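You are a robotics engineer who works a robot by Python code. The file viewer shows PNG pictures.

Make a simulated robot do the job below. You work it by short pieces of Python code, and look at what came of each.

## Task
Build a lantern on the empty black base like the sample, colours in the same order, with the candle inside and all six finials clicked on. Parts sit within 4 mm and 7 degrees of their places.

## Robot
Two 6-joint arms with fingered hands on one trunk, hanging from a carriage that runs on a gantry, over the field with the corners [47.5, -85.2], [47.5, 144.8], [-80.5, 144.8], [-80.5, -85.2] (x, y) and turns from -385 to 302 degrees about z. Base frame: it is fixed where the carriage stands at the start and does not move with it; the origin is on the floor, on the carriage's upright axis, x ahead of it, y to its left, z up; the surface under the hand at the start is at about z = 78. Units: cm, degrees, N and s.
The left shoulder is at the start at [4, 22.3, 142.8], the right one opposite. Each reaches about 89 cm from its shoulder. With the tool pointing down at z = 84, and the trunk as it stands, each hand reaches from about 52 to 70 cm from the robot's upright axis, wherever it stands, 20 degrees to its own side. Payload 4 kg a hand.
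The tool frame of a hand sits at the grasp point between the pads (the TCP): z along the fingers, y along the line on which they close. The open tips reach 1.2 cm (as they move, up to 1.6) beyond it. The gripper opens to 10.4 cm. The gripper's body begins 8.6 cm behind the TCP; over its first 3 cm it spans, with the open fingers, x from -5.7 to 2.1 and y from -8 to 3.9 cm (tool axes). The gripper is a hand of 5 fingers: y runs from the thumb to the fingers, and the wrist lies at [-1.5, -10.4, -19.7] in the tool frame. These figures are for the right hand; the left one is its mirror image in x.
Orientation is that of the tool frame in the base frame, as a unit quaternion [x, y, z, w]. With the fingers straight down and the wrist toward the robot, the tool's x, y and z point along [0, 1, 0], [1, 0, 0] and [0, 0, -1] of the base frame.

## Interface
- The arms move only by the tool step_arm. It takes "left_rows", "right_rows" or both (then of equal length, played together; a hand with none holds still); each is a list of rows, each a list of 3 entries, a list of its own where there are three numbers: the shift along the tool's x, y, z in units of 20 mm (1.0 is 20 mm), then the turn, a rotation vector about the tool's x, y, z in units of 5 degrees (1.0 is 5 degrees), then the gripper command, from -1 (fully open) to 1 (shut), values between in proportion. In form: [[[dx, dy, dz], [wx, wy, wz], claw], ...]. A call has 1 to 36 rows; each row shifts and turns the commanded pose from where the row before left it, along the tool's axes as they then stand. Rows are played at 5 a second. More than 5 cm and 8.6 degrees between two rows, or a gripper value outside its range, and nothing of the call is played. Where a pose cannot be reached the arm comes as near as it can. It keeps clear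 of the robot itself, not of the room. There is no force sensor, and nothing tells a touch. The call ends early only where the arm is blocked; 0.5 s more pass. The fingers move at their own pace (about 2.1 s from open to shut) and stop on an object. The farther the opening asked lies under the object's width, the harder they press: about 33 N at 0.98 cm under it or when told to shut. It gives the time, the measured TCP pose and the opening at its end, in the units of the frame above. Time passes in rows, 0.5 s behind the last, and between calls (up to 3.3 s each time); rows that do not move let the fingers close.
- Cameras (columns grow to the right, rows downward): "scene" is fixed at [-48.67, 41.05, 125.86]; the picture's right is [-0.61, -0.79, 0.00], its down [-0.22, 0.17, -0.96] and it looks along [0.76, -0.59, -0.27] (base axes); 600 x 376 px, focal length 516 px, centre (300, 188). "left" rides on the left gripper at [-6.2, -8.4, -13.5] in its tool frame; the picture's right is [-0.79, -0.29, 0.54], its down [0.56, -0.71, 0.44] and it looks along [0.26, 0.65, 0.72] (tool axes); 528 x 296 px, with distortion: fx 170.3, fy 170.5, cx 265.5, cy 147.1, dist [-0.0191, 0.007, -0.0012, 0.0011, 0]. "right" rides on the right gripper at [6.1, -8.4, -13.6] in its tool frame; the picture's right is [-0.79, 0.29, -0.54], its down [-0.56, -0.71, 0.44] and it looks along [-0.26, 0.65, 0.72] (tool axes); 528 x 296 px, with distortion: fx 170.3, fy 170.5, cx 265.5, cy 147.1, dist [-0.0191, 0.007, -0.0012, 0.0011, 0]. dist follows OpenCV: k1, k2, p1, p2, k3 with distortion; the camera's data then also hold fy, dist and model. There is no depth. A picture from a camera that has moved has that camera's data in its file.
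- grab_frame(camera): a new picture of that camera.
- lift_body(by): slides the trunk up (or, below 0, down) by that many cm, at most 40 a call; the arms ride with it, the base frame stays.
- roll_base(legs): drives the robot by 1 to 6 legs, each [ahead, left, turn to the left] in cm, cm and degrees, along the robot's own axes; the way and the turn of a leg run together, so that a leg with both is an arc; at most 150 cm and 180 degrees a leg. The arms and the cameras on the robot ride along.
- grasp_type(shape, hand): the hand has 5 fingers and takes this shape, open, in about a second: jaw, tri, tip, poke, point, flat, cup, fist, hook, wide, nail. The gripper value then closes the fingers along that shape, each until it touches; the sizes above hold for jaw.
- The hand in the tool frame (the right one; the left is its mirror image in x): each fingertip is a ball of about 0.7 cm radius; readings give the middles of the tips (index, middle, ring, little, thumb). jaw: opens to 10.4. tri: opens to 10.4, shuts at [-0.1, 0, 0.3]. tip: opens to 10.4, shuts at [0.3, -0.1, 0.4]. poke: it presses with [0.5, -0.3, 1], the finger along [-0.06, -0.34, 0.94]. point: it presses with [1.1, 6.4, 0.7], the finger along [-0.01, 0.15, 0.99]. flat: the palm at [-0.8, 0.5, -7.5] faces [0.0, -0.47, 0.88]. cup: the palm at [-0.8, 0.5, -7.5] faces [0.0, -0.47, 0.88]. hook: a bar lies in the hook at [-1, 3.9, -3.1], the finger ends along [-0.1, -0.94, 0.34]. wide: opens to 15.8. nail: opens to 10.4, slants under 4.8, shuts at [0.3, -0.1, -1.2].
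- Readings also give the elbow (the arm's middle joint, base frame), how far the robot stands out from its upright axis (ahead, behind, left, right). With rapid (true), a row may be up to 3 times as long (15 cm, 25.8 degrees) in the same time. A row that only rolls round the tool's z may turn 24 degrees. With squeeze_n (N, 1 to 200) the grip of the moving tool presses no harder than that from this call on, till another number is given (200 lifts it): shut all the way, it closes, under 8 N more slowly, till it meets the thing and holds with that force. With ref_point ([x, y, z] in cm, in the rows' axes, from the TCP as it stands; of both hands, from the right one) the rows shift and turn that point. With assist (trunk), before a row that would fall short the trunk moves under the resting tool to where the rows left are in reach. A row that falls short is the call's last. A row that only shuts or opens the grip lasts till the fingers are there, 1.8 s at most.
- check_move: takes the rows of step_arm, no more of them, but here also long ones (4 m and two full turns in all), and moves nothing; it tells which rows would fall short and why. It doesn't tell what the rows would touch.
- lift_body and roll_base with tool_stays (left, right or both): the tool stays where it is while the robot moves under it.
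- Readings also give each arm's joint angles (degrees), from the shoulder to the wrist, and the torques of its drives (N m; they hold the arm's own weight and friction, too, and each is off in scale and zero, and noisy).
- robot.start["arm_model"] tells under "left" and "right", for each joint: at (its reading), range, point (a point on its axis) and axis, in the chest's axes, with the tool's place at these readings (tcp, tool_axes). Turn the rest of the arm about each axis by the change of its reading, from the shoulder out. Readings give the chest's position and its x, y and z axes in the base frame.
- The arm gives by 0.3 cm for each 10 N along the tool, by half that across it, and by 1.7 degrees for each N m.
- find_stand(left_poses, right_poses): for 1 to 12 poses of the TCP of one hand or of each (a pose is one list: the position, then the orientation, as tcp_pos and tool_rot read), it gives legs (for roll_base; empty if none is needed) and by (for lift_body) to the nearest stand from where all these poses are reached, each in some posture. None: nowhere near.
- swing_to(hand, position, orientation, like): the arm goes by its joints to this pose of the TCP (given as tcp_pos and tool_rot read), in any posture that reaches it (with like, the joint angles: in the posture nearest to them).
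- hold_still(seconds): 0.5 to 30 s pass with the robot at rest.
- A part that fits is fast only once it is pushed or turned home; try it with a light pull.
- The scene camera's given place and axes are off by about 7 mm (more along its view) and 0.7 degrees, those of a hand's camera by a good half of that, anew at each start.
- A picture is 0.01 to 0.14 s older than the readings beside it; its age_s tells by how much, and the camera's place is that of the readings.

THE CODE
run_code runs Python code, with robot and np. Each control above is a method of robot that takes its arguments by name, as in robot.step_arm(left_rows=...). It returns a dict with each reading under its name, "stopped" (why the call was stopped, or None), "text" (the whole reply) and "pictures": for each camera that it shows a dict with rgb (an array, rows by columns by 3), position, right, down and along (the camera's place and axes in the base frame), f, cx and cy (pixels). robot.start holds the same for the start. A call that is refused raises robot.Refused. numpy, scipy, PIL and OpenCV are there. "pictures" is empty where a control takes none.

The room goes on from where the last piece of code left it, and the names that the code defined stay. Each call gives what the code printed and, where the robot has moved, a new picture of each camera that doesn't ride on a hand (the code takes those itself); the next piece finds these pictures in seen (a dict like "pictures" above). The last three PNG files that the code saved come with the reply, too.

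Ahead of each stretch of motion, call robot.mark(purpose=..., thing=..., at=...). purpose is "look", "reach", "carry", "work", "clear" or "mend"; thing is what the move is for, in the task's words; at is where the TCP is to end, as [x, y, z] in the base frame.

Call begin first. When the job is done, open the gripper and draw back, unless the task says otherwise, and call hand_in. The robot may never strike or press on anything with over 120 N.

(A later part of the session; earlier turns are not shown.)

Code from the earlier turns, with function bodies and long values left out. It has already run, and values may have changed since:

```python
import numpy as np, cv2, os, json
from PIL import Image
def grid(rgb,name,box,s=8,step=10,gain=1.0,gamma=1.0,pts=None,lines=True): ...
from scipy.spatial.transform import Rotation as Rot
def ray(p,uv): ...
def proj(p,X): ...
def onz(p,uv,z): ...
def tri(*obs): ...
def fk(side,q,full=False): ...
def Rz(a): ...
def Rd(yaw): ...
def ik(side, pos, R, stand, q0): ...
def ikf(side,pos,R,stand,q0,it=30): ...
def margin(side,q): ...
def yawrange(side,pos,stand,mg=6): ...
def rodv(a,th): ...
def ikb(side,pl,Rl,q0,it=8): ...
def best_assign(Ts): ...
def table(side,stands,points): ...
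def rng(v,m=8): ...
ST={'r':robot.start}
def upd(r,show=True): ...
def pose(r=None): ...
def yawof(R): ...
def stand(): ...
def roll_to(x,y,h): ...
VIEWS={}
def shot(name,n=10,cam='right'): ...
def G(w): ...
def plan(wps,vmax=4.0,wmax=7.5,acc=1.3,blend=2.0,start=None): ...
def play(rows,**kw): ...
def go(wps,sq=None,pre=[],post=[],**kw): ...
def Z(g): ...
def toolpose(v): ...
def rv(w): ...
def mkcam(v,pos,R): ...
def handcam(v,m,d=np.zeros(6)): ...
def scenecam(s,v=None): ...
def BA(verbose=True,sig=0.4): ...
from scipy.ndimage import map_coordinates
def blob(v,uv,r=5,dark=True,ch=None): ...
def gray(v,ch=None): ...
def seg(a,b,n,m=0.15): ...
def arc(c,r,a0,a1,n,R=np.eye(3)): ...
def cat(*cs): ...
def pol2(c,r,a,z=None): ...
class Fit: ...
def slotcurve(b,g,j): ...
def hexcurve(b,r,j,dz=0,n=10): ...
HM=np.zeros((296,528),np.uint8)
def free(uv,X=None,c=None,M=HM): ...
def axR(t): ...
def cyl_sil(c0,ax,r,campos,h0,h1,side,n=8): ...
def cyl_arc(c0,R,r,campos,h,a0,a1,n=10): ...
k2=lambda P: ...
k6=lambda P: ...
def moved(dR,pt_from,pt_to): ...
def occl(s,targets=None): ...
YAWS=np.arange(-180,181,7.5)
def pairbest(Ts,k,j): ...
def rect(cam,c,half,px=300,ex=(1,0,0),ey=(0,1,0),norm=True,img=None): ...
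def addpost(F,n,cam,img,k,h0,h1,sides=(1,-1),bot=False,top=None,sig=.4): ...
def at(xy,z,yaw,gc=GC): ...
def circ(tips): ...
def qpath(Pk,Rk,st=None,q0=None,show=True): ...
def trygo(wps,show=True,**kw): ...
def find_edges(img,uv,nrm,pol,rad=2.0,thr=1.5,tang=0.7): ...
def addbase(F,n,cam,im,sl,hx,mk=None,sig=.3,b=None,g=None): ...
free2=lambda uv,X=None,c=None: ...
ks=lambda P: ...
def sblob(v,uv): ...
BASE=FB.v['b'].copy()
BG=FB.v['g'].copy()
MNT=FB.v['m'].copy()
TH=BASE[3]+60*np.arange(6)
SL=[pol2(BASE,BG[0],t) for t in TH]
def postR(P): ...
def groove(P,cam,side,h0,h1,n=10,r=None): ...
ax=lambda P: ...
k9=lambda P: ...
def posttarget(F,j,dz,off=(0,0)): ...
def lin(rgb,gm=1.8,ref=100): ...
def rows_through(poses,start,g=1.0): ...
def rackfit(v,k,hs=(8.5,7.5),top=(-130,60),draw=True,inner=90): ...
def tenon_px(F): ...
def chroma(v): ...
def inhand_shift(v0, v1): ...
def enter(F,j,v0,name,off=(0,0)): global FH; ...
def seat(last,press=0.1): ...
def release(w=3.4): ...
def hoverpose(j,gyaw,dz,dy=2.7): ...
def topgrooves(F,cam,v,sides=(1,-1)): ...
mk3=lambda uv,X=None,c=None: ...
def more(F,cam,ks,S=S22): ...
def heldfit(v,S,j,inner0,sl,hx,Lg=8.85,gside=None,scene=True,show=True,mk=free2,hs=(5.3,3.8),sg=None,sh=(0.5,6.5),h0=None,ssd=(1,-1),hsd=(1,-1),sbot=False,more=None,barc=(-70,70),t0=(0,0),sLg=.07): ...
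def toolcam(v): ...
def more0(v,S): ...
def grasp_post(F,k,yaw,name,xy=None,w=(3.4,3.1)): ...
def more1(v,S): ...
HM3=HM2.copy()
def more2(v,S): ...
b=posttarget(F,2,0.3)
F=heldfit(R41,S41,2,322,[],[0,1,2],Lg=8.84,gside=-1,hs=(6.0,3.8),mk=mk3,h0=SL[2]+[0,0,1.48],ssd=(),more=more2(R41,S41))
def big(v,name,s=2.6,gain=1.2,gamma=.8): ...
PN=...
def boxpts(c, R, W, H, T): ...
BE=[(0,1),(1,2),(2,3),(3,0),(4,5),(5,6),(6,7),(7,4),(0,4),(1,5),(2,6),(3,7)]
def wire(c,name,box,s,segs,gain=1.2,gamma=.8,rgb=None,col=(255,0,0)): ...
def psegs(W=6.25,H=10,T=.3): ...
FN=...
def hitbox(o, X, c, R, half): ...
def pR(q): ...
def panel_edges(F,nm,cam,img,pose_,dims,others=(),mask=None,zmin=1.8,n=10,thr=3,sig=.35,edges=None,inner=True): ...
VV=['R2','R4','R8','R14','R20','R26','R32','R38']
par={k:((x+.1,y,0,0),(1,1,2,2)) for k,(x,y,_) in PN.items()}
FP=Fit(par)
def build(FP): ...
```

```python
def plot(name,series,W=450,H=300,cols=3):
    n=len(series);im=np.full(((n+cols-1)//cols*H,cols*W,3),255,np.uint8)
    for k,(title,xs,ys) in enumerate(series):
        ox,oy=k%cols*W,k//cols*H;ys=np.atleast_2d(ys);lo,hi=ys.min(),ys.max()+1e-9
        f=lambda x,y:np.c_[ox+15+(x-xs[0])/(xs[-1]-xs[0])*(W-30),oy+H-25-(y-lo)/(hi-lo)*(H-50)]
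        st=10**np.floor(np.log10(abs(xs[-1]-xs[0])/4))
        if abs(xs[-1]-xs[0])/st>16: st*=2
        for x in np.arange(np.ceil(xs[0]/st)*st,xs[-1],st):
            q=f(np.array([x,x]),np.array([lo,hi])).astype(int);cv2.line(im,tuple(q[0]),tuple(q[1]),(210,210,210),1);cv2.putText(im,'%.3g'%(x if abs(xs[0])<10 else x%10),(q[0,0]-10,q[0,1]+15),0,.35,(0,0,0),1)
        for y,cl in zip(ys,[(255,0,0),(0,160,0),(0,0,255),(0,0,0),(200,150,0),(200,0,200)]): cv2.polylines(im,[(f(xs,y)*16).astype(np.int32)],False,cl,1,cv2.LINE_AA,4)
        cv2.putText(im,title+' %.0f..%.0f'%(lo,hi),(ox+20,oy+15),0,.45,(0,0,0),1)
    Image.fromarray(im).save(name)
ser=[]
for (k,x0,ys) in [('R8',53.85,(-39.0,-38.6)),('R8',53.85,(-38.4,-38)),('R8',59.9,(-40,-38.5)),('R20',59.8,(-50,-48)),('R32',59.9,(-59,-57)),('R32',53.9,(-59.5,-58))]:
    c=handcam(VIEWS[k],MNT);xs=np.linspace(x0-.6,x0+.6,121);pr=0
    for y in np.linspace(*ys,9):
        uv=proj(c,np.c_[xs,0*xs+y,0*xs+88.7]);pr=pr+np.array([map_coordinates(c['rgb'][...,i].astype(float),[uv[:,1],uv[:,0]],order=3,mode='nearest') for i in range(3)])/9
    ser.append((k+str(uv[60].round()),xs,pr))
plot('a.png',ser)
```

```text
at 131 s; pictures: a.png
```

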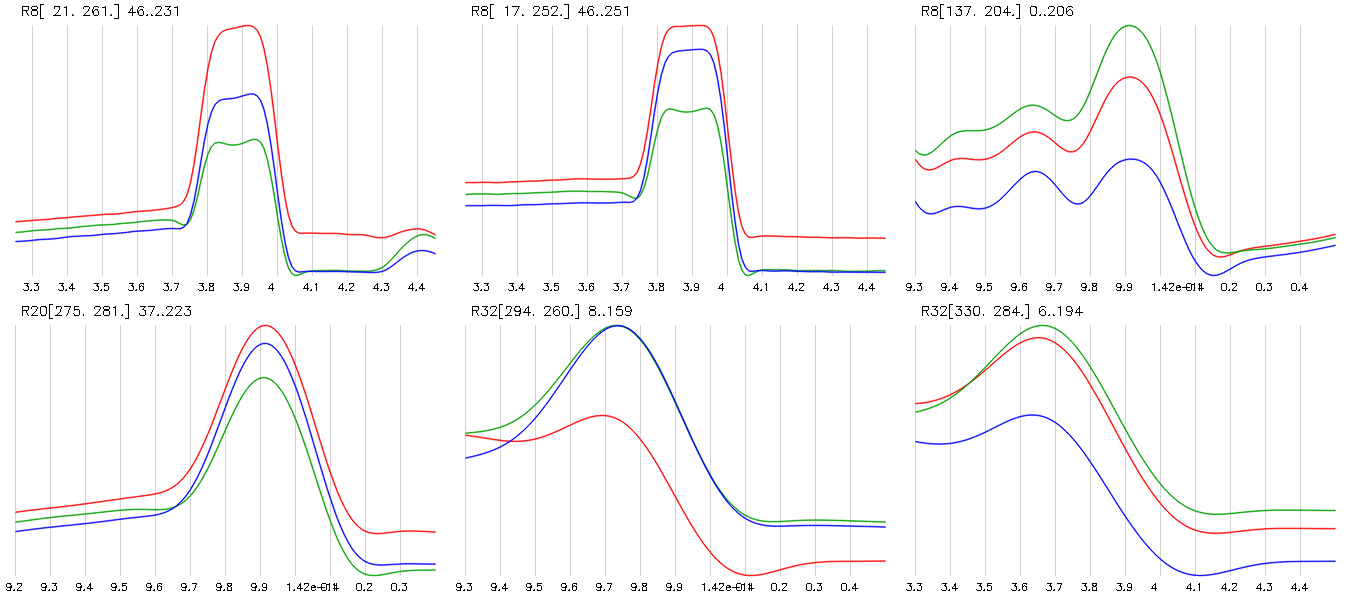

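```python
def tops(k,cs,half=1.6,px=260):
    c=handcam(VIEWS[k],MNT);return [rect(c,p,half,px) for p in cs]
ims=[]
for k in ['R43','R42','R41','R40','R36','R35','R34','R30','R28','R24','R22','R19','R16']:
    c=handcam(VIEWS[k],MNT)
    for j in range(6):
        p=SL[j]+[0,0,10.04];uv=proj(c,p)
        if (p-c['position'])@c['along']>3 and 12<uv[0]<516 and 12<uv[1]<284 and free(uv[None],M=HM3)[0]:
            o=rect(c,p,1.7,240);cv2.putText(o,'%s j%d %.0f'%(k,j,np.linalg.norm(p-c['position'])),(3,12),0,.45,(255,255,0),1);ims.append(o)
def sheet(ims,name,n=6):
    h,w=ims[0].shape[:2];ims=list(ims)+[np.zeros_like(ims[0])]*(-len(ims)%n)
    Image.fromarray(np.vstack([np.hstack(ims[i:i+n]) for i in range(0,len(ims),n)])).save(name)
print(len(ims));sheet(ims[:24],'a.png')
big(VIEWS['R43'],'b.png')
print(b[0]-F.c['tp'],np.degrees(Rot.from_matrix(b[1]@F.c['tR'].T).as_rotvec()))
```

```text
31
[ 0.01  0.19 -0.09] [ 0.12  0.03 -0.02]
at 131 s; pictures: a.png, b.png
```

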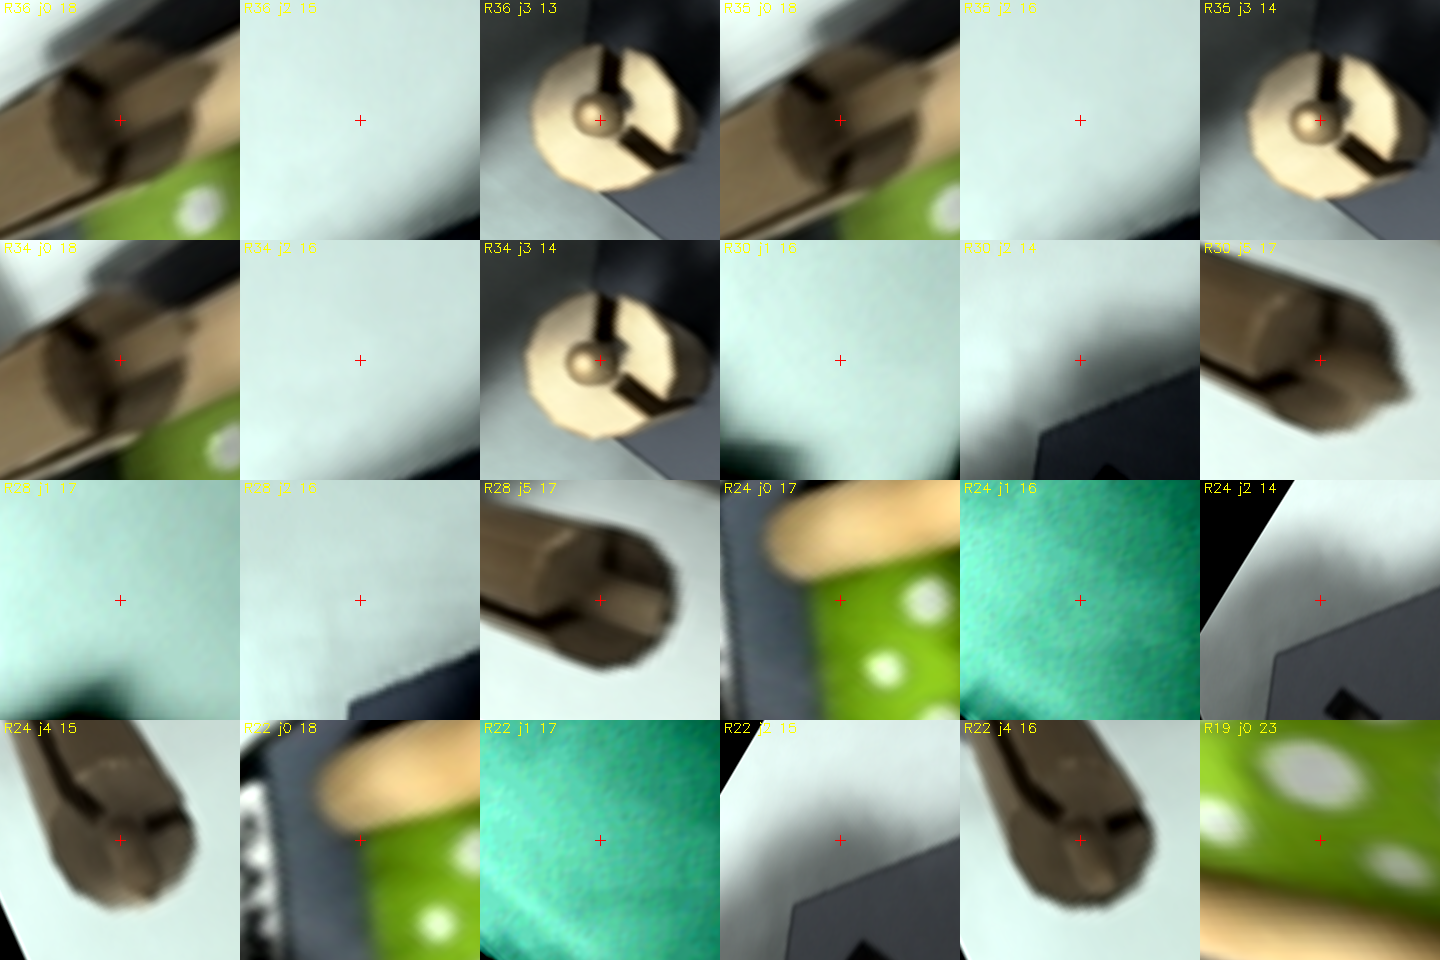

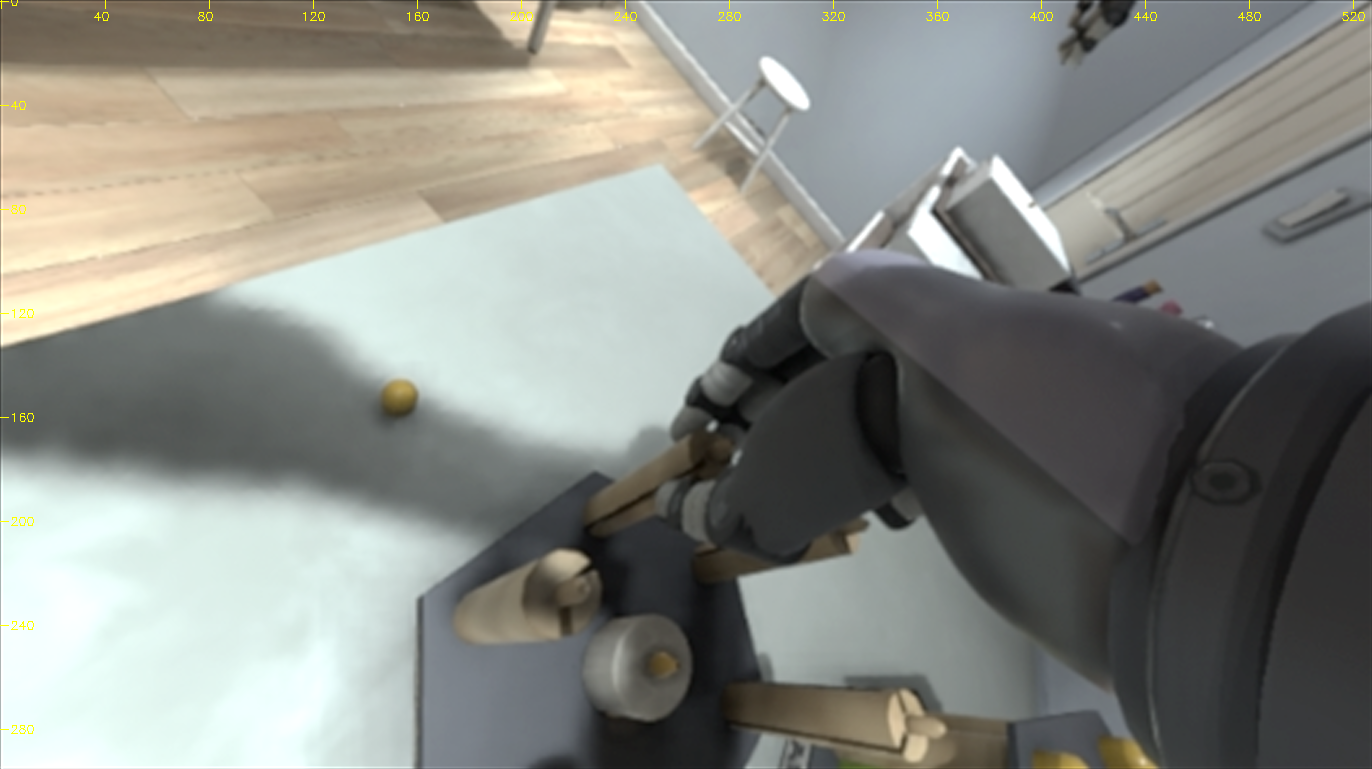

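```python
ims=[]
for k,j in [('R36',3),('R35',3),('R34',3),('R43',3),('R43',5),('R41',3)]:
    c=handcam(VIEWS[k],MNT);a=TH[j]+120
    o=rect(c,SL[j]+[0,0,10.04],1.5,480,ex=pol2((0,0,0),1,a),ey=pol2((0,0,0),1,a+90),img=lin(c['rgb'],1.5));cv2.putText(o,'%s j%d'%(k,j),(3,12),0,.45,(255,255,0),1)
    for i in range(0,480,16): cv2.line(o,(i,474),(i,480-(14 if i%80==0 else 6)),(255,255,0),1);cv2.line(o,(474,i),(480-(14 if i%80==0 else 6),i),(255,255,0),1)
    ims.append(o)
sheet(ims,'a.png',3)
```

```text
code31:9: RuntimeWarning: invalid value encountered in divide
  lo,hi=np.percentile(o,[0.5,99.5]);o=(o-lo)/(hi-lo)*255
code31:10: RuntimeWarning: invalid value encountered in cast
  o=np.ascontiguousarray(np.clip(o,0,255).astype(np.uint8))
at 131 s; pictures: a.png
```

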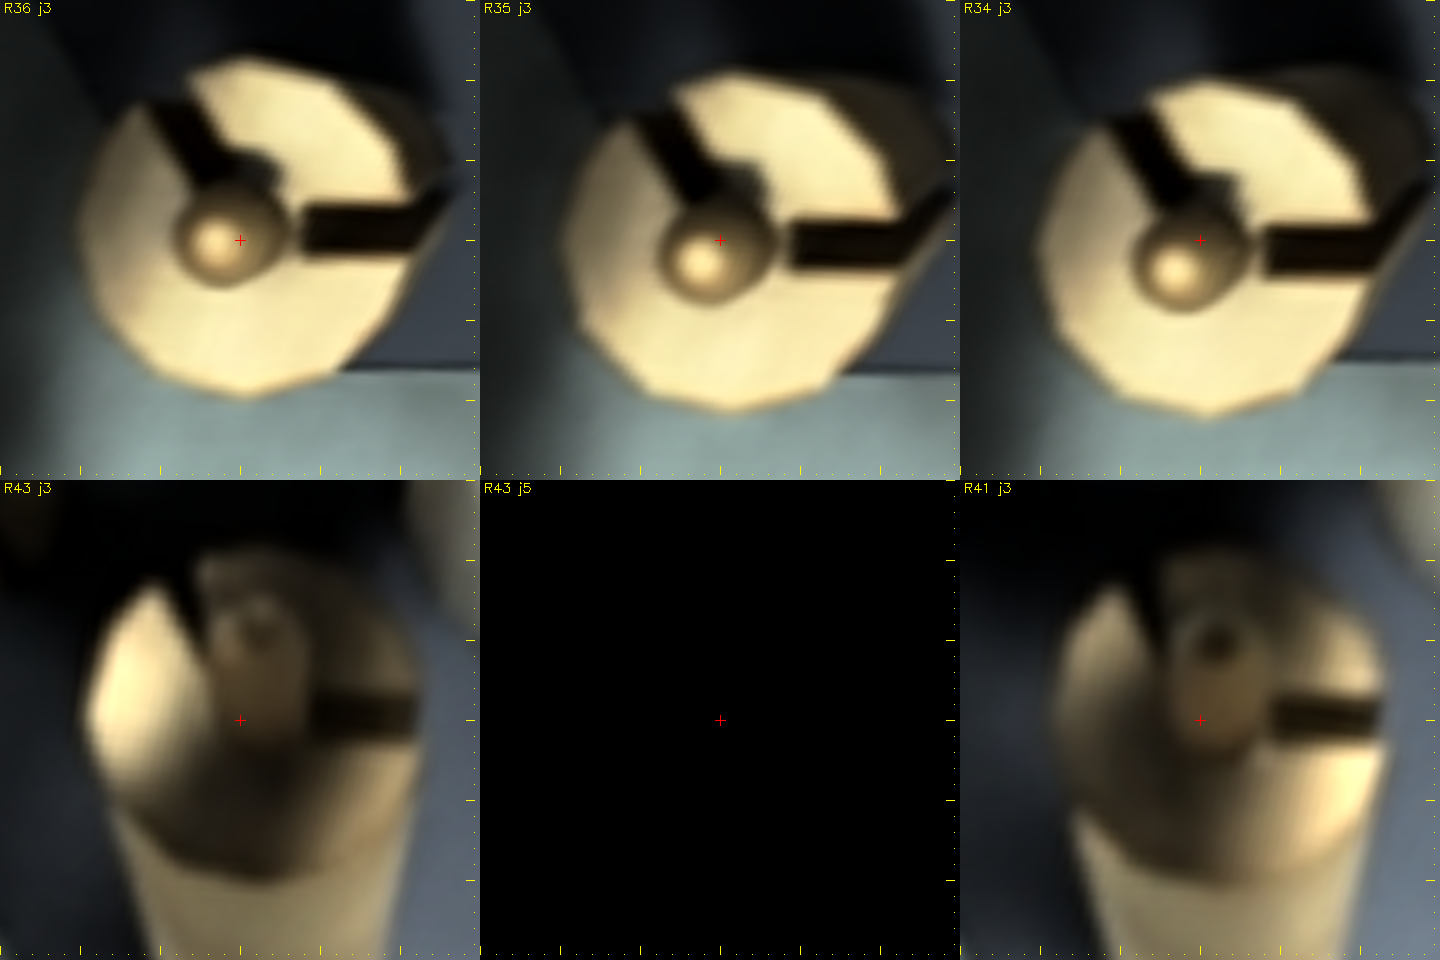

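```python
print(ST['r']['text'][:1500])
FC=[pol2(BASE[:3],BG[0]*np.cos(np.pi/6),TH[j]+30) for j in range(6)]
pts=[(53.8,-39.2,87.6),(53.8,-39.2,99),(59.8,-39.2,99),(53.8,-48.7,87.6),(53.8,-48.7,99),(59.8,-48.7,99),(53.8,-58.1,87.6),(53.8,-58.1,99),(59.8,-58.1,99),(59.8,-58.1,87.6)]+[(*FC[j][:2],z) for j in range(6) for z in (89.2,101.5)]
stands=[(x,y,h,z) for x in (-5,0,5,10,15) for y in np.arange(-30,6,5.) for h in (0,5,10,15,20,25,30,35) for z in (137.8,142.8,147.8,152.8)]
Tb=table('right',stands,pts)
iy=lambda y:int(np.argmin(abs(YAWS-y)))
pick=Tb[:,:10,iy(0)]
yo={0:(52.5,-127.5),1:(112.5,-67.5),2:(-7.5,172.5),3:(52.5,-127.5),4:(112.5,-67.5),5:(-7.5,172.5)}
pl=np.array([np.max([np.minimum(Tb[:,10+2*j,iy(y)],Tb[:,11+2*j,iy(y)]) for y in yo[j]],0) for j in range(6)]).T
sc=np.minimum(pick.min(1),pl.min(1))
for i in np.argsort(-sc)[:15]: print(stands[i],round(sc[i]),pick[i].round(),pl[i].round(),'occl %.0f'%occl(stands[i]))
```

```text
t: 131.1
left_tcp_pos: [42.98, 58.82, 107.69]
left_tool_rot: [0.525, 0.851, 0.0, 0.0]
left_width: 10.38
left_shape: jaw
left_fingertips: [[-1.12, 5.85, 0.36], [1.01, 5.87, 0.44], [3.12, 5.85, -0.01], [5.47, 5.53, -1.81], [0.06, -5.92, 0.2]]
left_joint angles: [25.0, 25.1, 0.0, 92.1, 24.9, -79.9, 0.9]
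left_joint torques: [15.89, 5.87, 0.44, 6.3, -1.09, 1.06, -0.08]
left_elbow: [10.33, 36.07, 115.79]
right_tcp_pos: [47.68, -4.46, 89.1]
right_tool_rot: [-0.151, 0.989, 0.007, 0.004]
right_width: 1.6
right_shape: tri
right_fingertips: [[0.74, 1.41, 0.4], [-0.98, 1.29, 0.21], [-2.73, -0.43, -6.46], [-4.34, -0.73, -6.98], [0.08, -1.6, 0.3]]
right_joint angles: [-6.9, -0.8, 0.0, 110.1, 36.3, -94.6, -75.2]
right_joint torques: [3.72, 0.63, 0.51, 7.3, -0.15, 0.11, -0.01]
right_elbow: [21.41, -23.92, 108.0]
right joints allow a turn about the tool's z of: [40.0, -30.0]
trunk travel left (down, up): [-76.1, 3.9]
robot x, y, heading: [9.11, -5.39, 26.6]
stands out: [66.9, 9.4, 48.7, 31.9]
chest position: [9.12, -5.73, 142.82]
chest axes: [[0.8934, 0.4494, 0.0002], [-0.4494, 0.8934, -0.0001], [-0.0002, 0.0, 1.0]]
(-5, np.float64(-15.0), 35, 152.8) -1 [22. 38. 38. 12. 20. 24.  4. -1. 10. 10.] [26. 14.  7. 31.  6. 21.] occl 11
(-5, np.float64(-15.0), 30, 147.8) -4 [32. 37. 46. 22. 22. 31. 12. -4. 17. 17.] [21. 16. -2. 27. 15. 15.] occl 8
(-5, np.float64(-5.0), 20, 142.8) -7 [37. 35. 43. 27. 15. 30. 22.  4. 24. 17.] [21.  4. -7. 29. 12. 15.] occl 14
(-5, np.float64(-20.0), 35, 152.8) -10 [26. 44. 44. 17. 30. 31.  7. 11. 17. 10.] [ 21. -10.   3.  26.  -5.  10.] occl 12
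(0, np.float64(-10.0), 30, 152.8) -11 [ 19.  33.  35.   9.  14.  19.   3. -11.   6.  11.] [23. 18.  1. 30. 21. 17.] occl 16
(0, np.float64(-5.0), 25, 147.8) -13 [ 24.  27.  34.  13.  -6.  19.   8. -13.   8.  18.] [24.  9.  0. 24. 14. 17.] occl 17
(-5, np.float64(-15.0), 30, 152.8) -15 [ 23.  42.  42.  16.  27.  31.   9.  11.  19. -15.] [ 21.  -6.   3.  27. -13.  14.] occl 12
(-5, np.float64(-10.0), 25, 147.8) -15 [ 31.  41.  47.  22.  26.  34.  15.   9.  25. -15.] [21. 13.  0. 29. 13. 15.] occl 12
(5, np.float64(-25.0), 30, 152.8) -20 [30. 33. 38. 23. 32. 41. 13. 17. 26. 15.] [  2.   6. -20.   2.  19. -12.] occl 16
(5, np.float64(-25.0), 35, 152.8) -22 [29. 32. 39. 22. 23. 33.  9.  5. 17. 11.] [  6.  11. -22.   6.  21.   3.] occl 15
(-5, np.float64(-10.0), 30, 147.8) -23 [ 27.  32.  38.  16.   9.  24.   9. -23.  11.  17.] [26. 14.  6. 31. 16. 21.] occl 10
(-5, np.float64(0.0), 15, 137.8) -23 [43. 30. 42. 34. 11. 31. 32.  8. 28. -2.] [ 22. -23.  -4.  21.  12.  15.] occl 15
(0, np.float64(-20.0), 30, 152.8) -24 [27. 39. 47. 20. 33. 36.  9. 15. 20. 12.] [ 11.  14. -24.  15.  19.   7.] occl 14
(0, np.float64(-30.0), 35, 147.8) -26 [32. 30. 39. 35. 28. 36. 24. -3. 22. 25.] [  7.  11. -26.   6.  18.   3.] occl 10
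(0, np.float64(-10.0), 25, 152.8) -26 [ 22.  38.  40.  14.  22.  28.   9.   6.  17. -18.] [ 18.  17. -26.  26.  17.  12.] occl 18
at 131 s; pictures: none, as the robot has not moved
```

```python
PN={'p0':(53.8,-39.24),'t0':(53.8,-48.75),'g0':(53.8,-58.05),'g1':(59.85,-39.24),'p1':(59.8,-48.85),'t1':(59.8,-58.1)}
names=list(PN)
pts=[(*PN[k],z) for k in names for z in (87.6,97.8)]+[(*FC[j][:2],z) for j in range(6) for z in (89.2,101.3)]
stands=[(x,y,h,z) for x in (-12,-9,-6,-3,0,3,6,9) for y in np.arange(-27,7,3.) for h in (15,20,25,30,35,40) for z in (142.8,146.4)]
import time;t0=time.time()
Tb=table('right',stands,pts);print(time.time()-t0)
pick=np.minimum(Tb[:,0:12:2,iy(0)],Tb[:,1:12:2,iy(0)])
plA=np.array([[np.minimum(Tb[:,12+2*j,iy(y)],Tb[:,13+2*j,iy(y)]) for y in yo[j]] for j in range(6)]).transpose(2,0,1);pl=plA.max(2)
sc=np.minimum(pick.min(1),pl.min(1));print(names)
for i in np.argsort(-sc)[:15]: print(np.array(stands[i]),round(sc[i]),pick[i].round(),plA[i,:,0].round(),plA[i,:,1].round(),'occl %.0f'%occl(stands[i]))
```

```text
19.40195631980896
['p0', 't0', 'g0', 'g1', 'p1', 't1']
[ -9.   -9.   25.  142.8] 5 [37. 20. 10. 36. 30. 16.] [24. 10.  5. 32.  7. 19.] [-50.   3. -50. -50.  15. -50.] occl 8
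[ -9.  -12.   25.  142.8] 1 [40. 25. 12. 38. 32. 26.] [21. 11.  1. 29. -1. 15.] [-50.  -1. -50. -50.  13. -50.] occl 6
[ -6.  -15.   30.  146.4] -1 [34. 23. -1. 33. 25. 19.] [21. 15.  1. 28. 14. 16.] [-50.  -4. -50. -50.  14. -50.] occl 6
[ -9.  -12.   25.  146.4] -4 [34. 27. 20. 31. 26.  5.] [ 21.  -4.   3.  28. -28.  16.] [-50. -14. -41. -35.   2. -50.] occl 8
[-12.  -15.   30.  142.8] -4 [39. 22.  6. 37. 30. 24.] [ 25.  -4.   7.  32. -20.  20.] [-50. -50. -49. -50.   5. -50.] occl 1
[ -9.  -21.   35.  146.4] -4 [37. 26. -2. 35. 27. 19.] [23. -4.  4. 28. -4. 18.] [-50. -27. -34. -43.  -7. -50.] occl 4
[ -6.   -9.   30.  146.4] -5 [28. 10. -5. 29. 21. 14.] [28. 13.  8. 30. 15. 23.] [-50.   6. -50. -50.  13. -50.] occl 10
[ -9.  -18.   35.  146.4] -6 [34. 20. -6. 33. 24. 16.] [26. 15.  7. 32.  6. 21.] [-50. -33. -47. -50.   8. -50.] occl 4
[ -9.   -9.   20.  142.8] -6 [40. 33. 24. 37. 32.  2.] [ 18.  10.  -6.  27. -14.  13.] [-50. -11. -50. -50.  11. -50.] occl 9
[-12.  -12.   25.  142.8] -8 [39. 31. 20. 36. 30. -1.] [ 23.  -8.   5.  30. -28.  17.] [-50.  -8. -38. -37.   0. -50.] occl 5
[ -9.  -18.   30.  146.4] -11 [36. 28. 17. 34. 28. 22.] [ 20.  -9.   2.  26. -14.  15.] [-50. -23. -38. -40. -11. -50.] occl 5
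[ -6.   -6.   25.  146.4] -13 [ 29.  20.   8.  29.  23. -13.] [26. 11.  6. 32. 12. 20.] [-50.   4. -50. -50.  17. -50.] occl 13
[-12.  -18.   40.  146.4] -14 [ 31.   1. -14.  29.  20.   9.] [ 31.   5.  16.  39. -16.  24.] [-50. -14. -38. -50.   5. -50.] occl 3
[-12.  -12.   30.  142.8] -17 [ 35.  16.   2.  35.  28. -17.] [ 28.  14.  11.  35. -17.  23.] [-50.  -4. -50. -50.  14. -50.] occl 3
[-12.  -21.   35.  142.8] -17 [ 41.  18. -17.  39.  30.  17.] [ 25.  -5.   7.  30. -14.  19.] [-50. -50. -37. -44.  -8. -50.] occl 1
at 131 s; pictures: none, as the robot has not moved
```

```python
def marg(stands):
    Tb=table('right',stands,pts)
    pick=np.minimum(Tb[:,0:12:2,iy(0)],Tb[:,1:12:2,iy(0)])
    plA=np.array([[np.minimum(Tb[:,12+2*j,iy(y)],Tb[:,13+2*j,iy(y)]) for y in yo[j]] for j in range(6)]).transpose(2,0,1)
    return pick,plA
a,b_=marg([stand()]);print(stand(),a.round(),b_[0].T.round())
oc=np.array([occl(s) for s in stands])
col={'t':(0,3),'p':(1,4),'g':(2,5)}
for i,k in enumerate(names):
    for j in col[k[0]]:
        s_=np.minimum(pick[:,i],pl[:,j])-100*(oc<7);o=np.argsort(-s_)[:3];print(k,j,[(tuple(map(float,stands[q])),round(s_[q])) for q in o])
import itertools
best=[]
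ok=np.where(oc>=7)[0]
for perm in itertools.product((0,1),repeat=3):
    pairs=[]
    for c_,sw in zip('tpg',perm):
        js=col[c_][::-1] if sw else col[c_]
        pairs+=[(names.index(c_+'0'),js[0]),(names.index(c_+'1'),js[1])]
    M=np.array([np.minimum(pick[ok,i],pl[ok,j]) for i,j in pairs]).T
    good=np.where(np.sort(M,1)[:,-1]>8)[0]
    V=np.maximum(M[good][:,None],M[good][None]).min(2);a_,b2=np.unravel_index(V.argmax(),V.shape)
    print([(names[i],j) for i,j in pairs],round(V.max()),np.array(stands[ok[good[a_]]]),M[good[a_]].round(),np.array(stands[ok[good[b2]]]),M[good[b2]].round())
```

```text
(9.11, -5.39, 26.6, 142.82) [[-50. -50. -50. -50. -50. -50.]] [[ 16.  -2. -50.   3.  19.   6.]
 [-50. -50. -50. -50.   5. -50.]]
p0 1 [((0.0, -27.0, 40.0, 146.4), 19), ((-12.0, -6.0, 35.0, 146.4), 18), ((-12.0, -3.0, 35.0, 146.4), 16)]
p0 4 [((-9.0, 6.0, 20.0, 146.4), 22), ((-9.0, 3.0, 20.0, 146.4), 22), ((-9.0, 6.0, 15.0, 142.8), 21)]
t0 0 [((-12.0, 0.0, 20.0, 142.8), 27), ((-12.0, -3.0, 20.0, 142.8), 26), ((-9.0, 3.0, 15.0, 142.8), 26)]
t0 3 [((-12.0, -6.0, 20.0, 142.8), 31), ((-12.0, -3.0, 20.0, 142.8), 30), ((-9.0, -6.0, 20.0, 142.8), 30)]
g0 2 [((-9.0, -6.0, 25.0, 142.8), 9), ((-6.0, -3.0, 25.0, 146.4), 8), ((0.0, 6.0, 15.0, 142.8), 8)]
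g0 5 [((-9.0, -6.0, 20.0, 142.8), 16), ((-9.0, -12.0, 25.0, 146.4), 16), ((-6.0, 0.0, 15.0, 142.8), 15)]
g1 2 [((-9.0, 3.0, 25.0, 142.8), 25), ((-12.0, -3.0, 30.0, 142.8), 24), ((-12.0, -3.0, 30.0, 146.4), 23)]
g1 5 [((-6.0, 6.0, 20.0, 142.8), 29), ((-9.0, 0.0, 25.0, 142.8), 29), ((-12.0, -3.0, 30.0, 142.8), 29)]
p1 1 [((-3.0, -27.0, 35.0, 146.4), 16), ((0.0, -24.0, 35.0, 146.4), 16), ((-3.0, -21.0, 30.0, 146.4), 16)]
p1 4 [((-9.0, -6.0, 25.0, 146.4), 18), ((-3.0, -27.0, 35.0, 146.4), 17), ((-3.0, -27.0, 30.0, 146.4), 17)]
t1 0 [((-6.0, -12.0, 25.0, 142.8), 19), ((-3.0, -6.0, 20.0, 142.8), 18), ((-3.0, -12.0, 25.0, 146.4), 17)]
t1 3 [((-6.0, -9.0, 20.0, 142.8), 26), ((-3.0, -9.0, 20.0, 146.4), 24), ((-3.0, -9.0, 20.0, 142.8), 24)]
[('t0', 0), ('t1', 3), ('p0', 1), ('p1', 4), ('g0', 2), ('g1', 5)] 9 [ -9.   -9.   25.  142.8] [20. 16. 10. 15.  5. 19.] [ -9.   -6.   25.  142.8] [ 16. -50.   8. -50.   9.  22.]
[('t0', 0), ('t1', 3), ('p0', 1), ('p1', 4), ('g0', 5), ('g1', 2)] 11 [-12.   -3.   30.  142.8] [  3. -50.  11.  13.  -4.  24.] [ -6.   -9.   20.  142.8] [ 16.  26.   7.   9.  11. -44.]
[('t0', 0), ('t1', 3), ('p0', 4), ('p1', 1), ('g0', 2), ('g1', 5)] 9 [ -9.   -9.   25.  142.8] [20. 16. 15. 10.  5. 19.] [ -9.   -6.   25.  142.8] [ 16. -50.  14. -50.   9.  22.]
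[('t0', 0), ('t1', 3), ('p0', 4), ('p1', 1), ('g0', 5), ('g1', 2)] 11 [-12.   -3.   30.  142.8] [  3. -50.  13.  11.  -4.  24.] [ -6.   -9.   20.  142.8] [ 16.  26.   9.   7.  11. -44.]
[('t0', 3), ('t1', 0), ('p0', 1), ('p1', 4), ('g0', 2), ('g1', 5)] 9 [ -9.   -9.   25.  142.8] [20. 16. 10. 15.  5. 19.] [ -9.   -6.   25.  142.8] [ 16. -50.   8. -50.   9.  22.]
[('t0', 3), ('t1', 0), ('p0', 1), ('p1', 4), ('g0', 5), ('g1', 2)] 11 [-12.   -3.   30.  142.8] [  3. -50.  11.  13.  -4.  24.] [ -6.   -9.   20.  142.8] [ 26.  16.   7.   9.  11. -44.]
[('t0', 3), ('t1', 0), ('p0', 4), ('p1', 1), ('g0', 2), ('g1', 5)] 9 [ -9.   -9.   25.  142.8] [20. 16. 15. 10.  5. 19.] [ -9.   -6.   25.  142.8] [ 16. -50.  14. -50.   9.  22.]
[('t0', 3), ('t1', 0), ('p0', 4), ('p1', 1), ('g0', 5), ('g1', 2)] 11 [-12.   -3.   30.  142.8] [  3. -50.  13.  11.  -4.  24.] [ -6.   -9.   20.  142.8] [ 26.  16.   9.   7.  11. -44.]
at 131 s; pictures: none, as the robot has not moved
```

```python
stands=[(x,y,h,z) for x in (-11,-9.5,-8,-6.5,-5,-3.5) for y in np.arange(-13,-2,1.5) for h in (20,22,24,25.5,26.6,28,30) for z in (142.8,144.6,146.4)]
pick,plA=marg(stands);pl=plA.max(2);oc=np.array([occl(s) for s in stands])
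sc=np.minimum(pick.min(1),pl.min(1))
for i in np.argsort(-sc)[:16]: print(np.array(stands[i]),round(sc[i]),pick[i].round(),plA[i,:,0].round(),plA[i,:,1].round(),'occl %.1f'%oc[i])
```

```text
[-11.  -13.   30.  144.6] 8 [35. 22.  9. 33. 27. 15.] [ 26.   8.   9.  34. -15.  21.] [-50.  -2. -50. -50.   9. -50.] occl 3.6
[-11.  -11.5  28.  142.8] 8 [37. 20.  8. 36. 29. 16.] [26. 13.  8. 33. -8. 21.] [-50.  -1. -50. -50.  15. -50.] occl 4.7
[ -9.5 -10.   28.  144.6] 7 [34. 20.  7. 32. 26.  9.] [27. 13.  8. 35. -2. 21.] [-50.   6. -50. -50.  15. -50.] occl 7.2
[-11.  -10.   28.  142.8] 7 [35. 17.  7. 35. 28.  7.] [27. 12.  9. 34. -8. 22.] [-50.   6. -50. -50.  14. -50.] occl 5.3
[ -9.5  -8.5  25.5 142.8] 7 [36. 19.  9. 35. 29.  8.] [26. 10.  7. 33.  1. 20.] [-50.   4. -50. -50.  15. -50.] occl 7.6
[ -9.5 -11.5  28.  144.6] 6 [35. 22.  9. 33. 27. 17.] [25. 14.  6. 33. -4. 20.] [-50.  -1. -50. -50.  16. -50.] occl 6.0
[-11.  -11.5  26.6 142.8] 6 [38. 24. 13. 36. 30. 14.] [ 24.  11.   6.  32. -13.  19.] [-50.  -7. -50. -50.  12. -50.] occl 5.1
[-11.  -11.5  30.  144.6] 6 [34. 20.  7. 32. 26.  6.] [ 28.  14.  10.  36. -23.  23.] [-50.  -4. -50. -50.  13. -50.] occl 4.6
[ -9.5 -10.   26.6 142.8] 6 [37. 18.  6. 36. 29. 19.] [25. 10.  6. 33.  7. 20.] [-50.   4. -50. -50.  14. -50.] occl 6.4
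[ -9.5 -10.   26.6 144.6] 5 [34. 24. 13. 33. 27.  5.] [25. 13.  7. 34. -7. 20.] [-50.   2. -50. -50.  16. -50.] occl 7.6
[ -8.   -7.   24.  142.8] 5 [35. 18.  8. 36. 29. 11.] [25.  8.  5. 32.  8. 19.] [-50.   3. -50. -50.  14. -50.] occl 9.7
[ -9.5 -11.5  26.6 144.6] 5 [36. 26. 15. 34. 28. 15.] [24. 14.  5. 31. -8. 18.] [-50.  -7. -50. -50.  13. -50.] occl 6.5
[ -9.5 -10.   25.5 142.8] 5 [38. 22. 10. 36. 30. 17.] [24. 11.  5. 32. -3. 18.] [-50.   3. -50. -50.  15. -50.] occl 6.7
[ -8.  -10.   26.6 144.6] 5 [34. 20.  7. 34. 27. 19.] [24. 12.  5. 33. 11. 19.] [-50.   4. -50. -50.  15. -50.] occl 8.3
[ -9.5  -8.5  26.6 142.8] 4 [34. 15.  4. 35. 28. 11.] [27. 10.  8. 34.  9. 21.] [-50.   5. -50. -50.  14. -50.] occl 7.2
[ -8.  -11.5  26.6 146.4] 4 [33. 24. 14. 31. 25. 15.] [23. 15.  4. 30. -6. 17.] [-50.  -9. -50. -50.  13. -50.] occl 8.2
at 131 s; pictures: none, as the robot has not moved
```

```python
pts=[(*PN[k],z) for k in names for z in (87.6,92.5)]+[(*FC[j][:2],z) for j in range(6) for z in (89.2,101.3)]
stands=[(x,y,h,142.8) for x in (-11,-9.5,-8,-6.5,-5,-3.5,-2,0) for y in np.arange(-11,5,1.5) for h in (16,18,20,22,24,25.5,26.6,28,30)]
pick,plA=marg(stands);pl=plA.max(2);oc=np.array([occl(s) for s in stands])
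sc=np.minimum(pick.min(1),pl.min(1))
for i in np.argsort(-sc)[:16]: print(np.array(stands[i]),round(sc[i]),pick[i].round(),plA[i,:,0].round(),plA[i,:,1].round(),'occl %.1f'%oc[i])
st=(-8,-6.5,24,142.8)
for k in names: print(k,ikf('right',(*PN[k],87.6),Rd(0),st,[20,30,0,80,20,-80,0],60)[:2])
for j in range(6):
  for y in yo[j]:
    for z in (99.6,89.2):
        q,e,_=ikf('right',(*FC[j][:2],z),Rd(y),st,[20,10,0,80,0,-80,0],80)
        if e<.1: print(j,y,z,q.round())
```

```text
[ -6.5  -8.   28.  142.8] 5 [33. 19.  5. 34. 25. 21.] [28.  8.  6. 27. 10. 22.] [-50.   4. -50. -50.  10. -50.] occl 8.5
[ -8.   -9.5  30.  142.8] 5 [33. 19.  5. 34. 25. 21.] [29. 10.  9. 29. 11. 23.] [-50.   6. -50. -50.  10. -50.] occl 6.3
[ -6.5  -5.   28.  142.8] 4 [29. 13.  4. 31. 23. 16.] [31.  8. 11. 26. 11. 25.] [-42.   7. -50. -50.  10. -50.] occl 10.6
[ -5.   -6.5  26.6 142.8] 4 [32. 17.  4. 34. 25. 21.] [27.  6.  5. 25.  9. 21.] [-49.   3. -50. -50.  10. -50.] occl 10.6
[ -8.   -9.5  25.5 142.8] 3 [37. 27. 17. 37. 30. 24.] [24.  9.  3. 31.  9. 18.] [-50.   2. -50. -50.  14. -50.] occl 7.7
[ -5.   -6.5  25.5 142.8] 3 [33. 20.  7. 35. 26. 23.] [26.  6.  3. 26.  8. 19.] [-50.   2. -50. -50.  11. -50.] occl 11.0
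[ -5.   -8.   26.6 142.8] 2 [34. 20.  5. 35. 26. 21.] [25.  7.  2. 26.  9. 19.] [-50.   1. -50. -50.  11. -50.] occl 9.6
[ -6.5 -11.   30.  142.8] 2 [35. 20.  2. 35. 26. 18.] [26.  9.  4. 27. 11. 20.] [-50.   4. -50. -50.  10. -50.] occl 6.3
[ -5.   -9.5  28.  142.8] 2 [35. 19.  2. 36. 26. 18.] [25.  7.  2. 25. 10. 18.] [-50.   2. -50. -50.  10. -50.] occl 8.3
[ -3.5  -5.   24.  142.8] 2 [32. 18.  6. 34. 26. 23.] [25.  4.  2. 23.  7. 18.] [-34.  -2. -50. -50.  12. -40.] occl 13.2
[ -3.5  -5.   25.5 142.8] 2 [31. 14.  2. 33. 24. 20.] [27.  5.  3. 22.  9. 20.] [-40.   1. -50. -50.  10. -43.] occl 12.7
[ -8.  -11.   25.5 142.8] 1 [39. 28. 19. 38. 31. 26.] [22. 10.  1. 30.  9. 16.] [-50.   1. -50. -50.  14. -50.] occl 7.0
[ -3.5  -6.5  25.5 142.8] 1 [33. 17.  2. 34. 25. 20.] [25.  5.  1. 23.  8. 18.] [-35.   0. -50. -50.  11. -46.] occl 11.7
[ -2.   -3.5  24.  142.8] 1 [29. 12.  1. 32. 23. 20.] [26.  4.  2. 20.  8. 19.] [-50.  -6. -50. -50.  11. -50.] occl 14.7
[ -6.5 -11.   26.6 142.8] 0 [38. 26. 12. 38. 29. 24.] [22.  8.  0. 30.  9. 16.] [-50.   1. -50. -50.  12. -50.] occl 7.3
[ -5.   -8.   28.  142.8] 0 [33. 16.  0. 34. 24. 18.] [27.  7.  4. 24. 10. 20.] [-50.   3. -50. -50.  10. -50.] occl 9.2
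p0 (array([ -6.97,  35.48,   0.  ,  83.08,  18.84, -43.42,  28.89]), np.float64(4.7587516131376865e-05))
t0 (array([-10.5 ,  45.86,   0.  ,  75.09,  35.25, -33.8 ,  21.57]), np.float64(0.0034254912865401086))
g0 (array([ -7.24,  52.34,   0.  ,  60.3 ,  61.25, -28.83,  -2.77]), np.float64(0.0018453482545260319))
g1 (array([  7.18,  32.78,   0.  ,  68.59,  22.3 , -43.31,  17.89]), np.float64(0.007062098007124188))
p1 (array([  7.45,  41.56,   0.  ,  58.58,  40.27, -37.05,   4.65]), np.float64(0.001314937939735837))
t1 (array([ 24.15,  46.55,   0.  ,  28.19,  65.41, -35.16, -32.34]), np.float64(0.014182148354105441))
0 52.5 99.6 [ 25.   3.   0.  86.  20. -78. -27.]
0 52.5 89.2 [ 24.   2.   0.  69.  22. -61. -34.]
1 112.5 99.6 [  33.    5.    0.   77.   43. -105.  -78.]
1 112.5 89.2 [ 34.   4.   0.  55.  40. -90. -91.]
1 -67.5 99.6 [ 30. -19.   0.  63. -54. -99.  96.]
1 -67.5 89.2 [ 31. -16.   0.  43. -50. -86. 110.]
2 -7.5 99.6 [  7. -17.   0. 103. -34. -76.  27.]
2 -7.5 89.2 [  4. -13.   0.  86. -35. -60.  38.]
2 172.5 89.2 [  45.   -0.    0.   33.   19. -109. -147.]
3 52.5 99.6 [  6.  17.   0. 109.  32. -80. -21.]
3 52.5 89.2 [  5.  13.   0.  93.  31. -65. -31.]
3 -127.5 89.2 [  40.   -5.    0.   35.  -19. -108.  155.]
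4 112.5 99.6 [  36.   19.    0.   68.   54. -105.  -86.]
4 112.5 89.2 [  41.   16.    0.   39.   48.  -90. -104.]
4 -67.5 99.6 [ 28.  -6.   0.  70. -43. -99.  88.]
4 -67.5 89.2 [ 28.  -5.   0.  51. -42. -84. 100.]
5 -7.5 99.6 [ 23.  -3.   0.  82. -23. -73.  32.]
5 -7.5 89.2 [ 22.  -2.   0.  64. -26. -55.  41.]
at 131 s; pictures: none, as the robot has not moved
```

```python
stands=[(x,y,h,142.8) for x in (-10,-9,-8,-7) for y in (-8,-7,-6,-5,-4) for h in (25,26.6)]
pick,plA=marg(stands);pl=plA.max(2);oc=np.array([occl(s) for s in stands])
for i in range(len(stands)): print(np.array(stands[i]),pick[i].round(),plA[i,:,0].round(),plA[i,:,1].round()[[1,4]],'occl %.1f'%oc[i])
```

```text
[-10.   -8.   25.  142.8] [ 36.  27.  22.  35.  29. -50.] [26. 10.  7. 33. -6. 20.] [ 5. 15.] occl 7.8
[-10.   -8.   26.6 142.8] [ 35.  25. -50.  34.  28. -50.] [28. 10.  9. 34. -2. 22.] [ 6. 14.] occl 7.3
[-10.   -7.   25.  142.8] [ 35.  26. -50.  35. -50. -50.] [27.  9.  9. 34. -5. 22.] [ 6. 15.] occl 8.4
[-10.   -7.   26.6 142.8] [ 34.  24.  18.  34. -50. -50.] [29. 10. 11. 35. -1. 24.] [ 7. 14.] occl 7.9
[-10.   -6.   25.  142.8] [ 34.  26. -50.  34. -50. -22.] [28.  9. 10. 34. -5. 23.] [ 6. 15.] occl 9.1
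[-10.   -6.   26.6 142.8] [ 33.  24. -50.  33. -50. -38.] [30.  9. 12. 34.  0. 25.] [ 8. 14.] occl 8.7
[-10.   -5.   25.  142.8] [ 33.  25.  22.  33. -50. -50.] [29.  9. 12. 35. -5. 24.] [ 7. 15.] occl 9.9
[-10.   -5.   26.6 142.8] [ 32.  23.  19.  32. -50. -46.] [31.  9. 14. 34.  1. 26.] [ 9. 14.] occl 9.4
[-10.   -4.   25.  142.8] [ 32.  24. -50.  33.  24. -50.] [30.  8. 13. 35. -5. 25.] [ 8. 15.] occl 10.5
[-10.   -4.   26.6 142.8] [ 31.  22. -50.  32.  26. -50.] [32.  9. 15. 34.  1. 27.] [ 9. 13.] occl 10.1
[ -9.   -8.   25.  142.8] [ 36.  27.  20.  36.  29. -50.] [25.  9.  6. 32.  9. 20.] [ 4. 14.] occl 8.3
[ -9.   -8.   26.6 142.8] [ 35.  25.  16.  35.  28. -50.] [27.  9.  8. 33. 10. 22.] [ 5. 13.] occl 7.8
[ -9.   -7.   25.  142.8] [ 35.  26. -50.  35.  29. -50.] [26.  9.  8. 33.  9. 21.] [ 5. 14.] occl 8.9
[ -9.   -7.   26.6 142.8] [ 34.  24. -50.  34.  27. -50.] [28.  9.  9. 33.  9. 23.] [ 6. 13.] occl 8.4
[ -9.   -6.   25.  142.8] [ 34.  25.  19.  34. -50. -50.] [28.  8.  9. 34.  9. 22.] [ 5. 14.] occl 9.6
[ -9.   -6.   26.6 142.8] [33. 23. 16. 33. 27. -9.] [29.  9. 11. 32.  9. 24.] [ 7. 13.] occl 9.1
[ -9.   -5.   25.  142.8] [ 33.  24. -50.  34. -50. -37.] [29.  8. 11. 33.  9. 23.] [ 6. 14.] occl 10.4
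[ -9.   -5.   26.6 142.8] [ 32.  22. -50.  33.  26. -50.] [30.  8. 13. 32.  9. 25.] [ 8. 13.] occl 9.9
[ -9.   -4.   25.  142.8] [ 32.  23.  20.  33. -50. -48.] [30.  8. 12. 33.  9. 25.] [ 7. 14.] occl 11.0
[ -9.   -4.   26.6 142.8] [ 31.  21. -50.  32. -50. -45.] [32.  8. 14. 32.  9. 26.] [ 9. 13.] occl 10.5
[ -8.   -8.   25.  142.8] [ 36.  26.  18.  36.  29. -11.] [25.  8.  5. 32.  9. 19.] [ 3. 14.] occl 8.7
[ -8.   -8.   26.6 142.8] [ 35.  24.  13.  35.  28. -30.] [27.  9.  7. 31.  9. 21.] [ 4. 13.] occl 8.2
[ -8.   -7.   25.  142.8] [ 35.  25.  17.  35.  29. -50.] [26.  8.  6. 32.  8. 20.] [ 4. 14.] occl 9.4
[ -8.   -7.   26.6 142.8] [ 34.  23.  13.  34.  27. -50.] [28.  8.  8. 31.  9. 22.] [ 5. 12.] occl 8.9
[ -8.   -6.   25.  142.8] [ 34.  24. -50.  34.  28. -50.] [27.  8.  8. 32.  8. 22.] [ 5. 13.] occl 10.1
[ -8.   -6.   26.6 142.8] [ 32.  21. -50.  33.  26. -50.] [29.  8. 10. 30.  9. 24.] [ 6. 12.] occl 9.6
[ -8.   -5.   25.  142.8] [33. 23. 17. 34. 27. -9.] [28.  7.  9. 31.  8. 23.] [ 5. 13.] occl 10.8
[ -8.   -5.   26.6 142.8] [31. 20. 13. 33. 26. -5.] [30.  8. 11. 30.  9. 25.] [ 7. 12.] occl 10.3
[ -8.   -4.   25.  142.8] [ 32.  22. -50.  33.  27. -50.] [29.  7. 11. 31.  8. 24.] [ 6. 13.] occl 11.5
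[ -8.   -4.   26.6 142.8] [ 30.  19. -50.  32. -50. -16.] [31.  8. 13. 30.  9. 26.] [ 8. 12.] occl 11.0
[ -7.   -8.   25.  142.8] [ 36.  25.  15.  36.  29. -50.] [24.  7.  3. 31.  8. 18.] [ 2. 13.] occl 9.2
[ -7.   -8.   26.6 142.8] [35. 23. 11. 35. 27. 24.] [26.  8.  5. 29.  9. 20.] [ 3. 12.] occl 8.7
[ -7.   -7.   25.  142.8] [ 35.  24.  15.  35.  28. -30.] [26.  7.  5. 30.  8. 20.] [ 3. 13.] occl 9.8
[ -7.   -7.   26.6 142.8] [ 33.  21.  10.  34.  26. -50.] [27.  8.  7. 29.  9. 22.] [ 4. 12.] occl 9.3
[ -7.   -6.   25.  142.8] [ 34.  23.  14.  35.  28. -50.] [27.  7.  6. 30.  8. 21.] [ 4. 13.] occl 10.5
[ -7.   -6.   26.6 142.8] [ 32.  20.  10.  33.  26. -19.] [29.  7.  8. 28.  9. 23.] [ 5. 11.] occl 10.0
[ -7.   -5.   25.  142.8] [ 33.  22. -50.  34.  27. -50.] [28.  7.  8. 29.  8. 22.] [ 4. 13.] occl 11.3
[ -7.   -5.   26.6 142.8] [ 31.  18. -50.  33.  25. -50.] [30.  7. 10. 28.  9. 24.] [ 6. 11.] occl 10.8
[ -7.   -4.   25.  142.8] [31. 21. 14. 33. 27. -6.] [29.  7. 10. 29.  8. 24.] [ 5. 12.] occl 11.9
[ -7.   -4.   26.6 142.8] [30. 17. 10. 32. 25. -2.] [31.  7. 12. 28.  9. 25.] [ 7. 11.] occl 11.4
at 131 s; pictures: none, as the robot has not moved
```

```python
ASG=[('p0',1,112.28),('g1',2,-7.72),('t0',0,52.28),('p1',4,-67.72),('g0',5,-7.72),('t1',3,52.28)]
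def testpaths(st,asg=ASG,show=False):
    for k,j,y in asg:
        q0,e,_=ikf('right',(*PN[k],87.6),Rd(0),st,[10,35,0,70,35,-40,0],80)
        wps=[((*PN[k],91),Rd(0),None),((PN[k][0],-24,100.5),Rd(y*.5),None),((*FC[j][:2],101.3),Rd(y),None),((*FC[j][:2],89.2),Rd(y),None)]
        rows,Pk,Rk=plan(wps,start=(np.array((*PN[k],87.6)),Rd(0)))
        print(k,j,q0.round(),len(rows),end=' ');m,q=qpath(Pk,Rk,st,q0,show=show or True)
for st in [(-8.5,-6,26.6,142.8),(-7.5,-6,26.6,142.8),(-8.5,-7.5,26.6,142.8)]:
    print(st);testpaths(st)
print('alt');testpaths((-8.5,-6,26.6,142.8),[('p0',1,-67.72),('p0',4,-67.72),('p1',1,112.28),('p1',4,112.28),('g0',2,-7.72),('g1',5,-7.72)])
```

```text
(-8.5, -6, 26.6, 142.8)
p0 1 [-11.  39.   0.  83.  20. -41.  34.] 23  min margin 10 at row 18, max joint step 8
g1 2 [  4.  36.   0.  69.  25. -41.  21.] 18  min margin 11 at row 13, max joint step 8
t0 0 [-15.  49.   0.  74.  37. -30.  25.] 20  min margin 22 at row 0, max joint step 8
p1 4 [  4.  45.   0.  58.  44. -35.   6.] 19  min margin 14 at row 14, max joint step 12
g0 5 [-11.  55.   0.  59.  67. -26.  -4.] 21  min margin 16 at row 3, max joint step 15
t1 3 [ 26.  49.   0.  21.  72. -34. -40.] 21  min margin 6 at row 0, max joint step 13
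(-7.5, -6, 26.6, 142.8)
p0 1 [-13.  40.   0.  85.  19. -40.  36.] 23  min margin 9 at row 18, max joint step 9
g1 2 [  1.  37.   0.  72.  24. -41.  23.] 18  min margin 10 at row 13, max joint step 8
t0 0 [-18.  50.   0.  76.  35. -29.  29.] 20  min margin 21 at row 0, max joint step 8
p1 4 [  0.  45.   0.  62.  43. -34.   9.] 19  min margin 13 at row 14, max joint step 12
g0 5 [-15.  56.   0.  62.  66. -24.   0.] 21  min margin 13 at row 3, max joint step 16
t1 3 [ 14.  50.   0.  35.  71. -34. -28.] 21  min margin 20 at row 0, max joint step 10
(-8.5, -7.5, 26.6, 142.8)
p0 1 [-10.  37.   0.  84.  18. -42.  34.] 23  min margin 10 at row 18, max joint step 8
g1 2 [  4.  35.   0.  70.  22. -43.  22.] 18  min margin 9 at row 13, max joint step 8
t0 0 [-15.  48.   0.  76.  34. -32.  28.] 20  min margin 24 at row 0, max joint step 8
p1 4 [  3.  44.   0.  61.  40. -36.   9.] 19  min margin 14 at row 14, max joint step 11
g0 5 [-13.  54.   0.  62.  61. -26.   3.] 21  min margin 17 at row 3, max joint step 13
t1 3 [ 16.  49.   0.  36.  66. -34. -24.] 21  min margin 21 at row 0, max joint step 10
alt
p0 1 [-11.  39.   0.  83.  20. -41.  34.] 18  min margin 7 at row 13, max joint step 11
p0 4 [-11.  39.   0.  83.  20. -41.  34.] 17  min margin 14 at row 12, max joint step 11
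p1 1 [  4.  45.   0.  58.  44. -35.   6.] 23  min margin 10 at row 18, max joint step 7
p1 4 [  4.  45.   0.  58.  44. -35.   6.] 23  min margin 11 at row 18, max joint step 7
g0 2 [-11.  55.   0.  59.  67. -26.  -4.] 21  min margin 11 at row 16, max joint step 15
g1 5 [  4.  36.   0.  69.  25. -41.  21.] 16  min margin 24 at row 13, max joint step 7
at 131 s; pictures: none, as the robot has not moved
```

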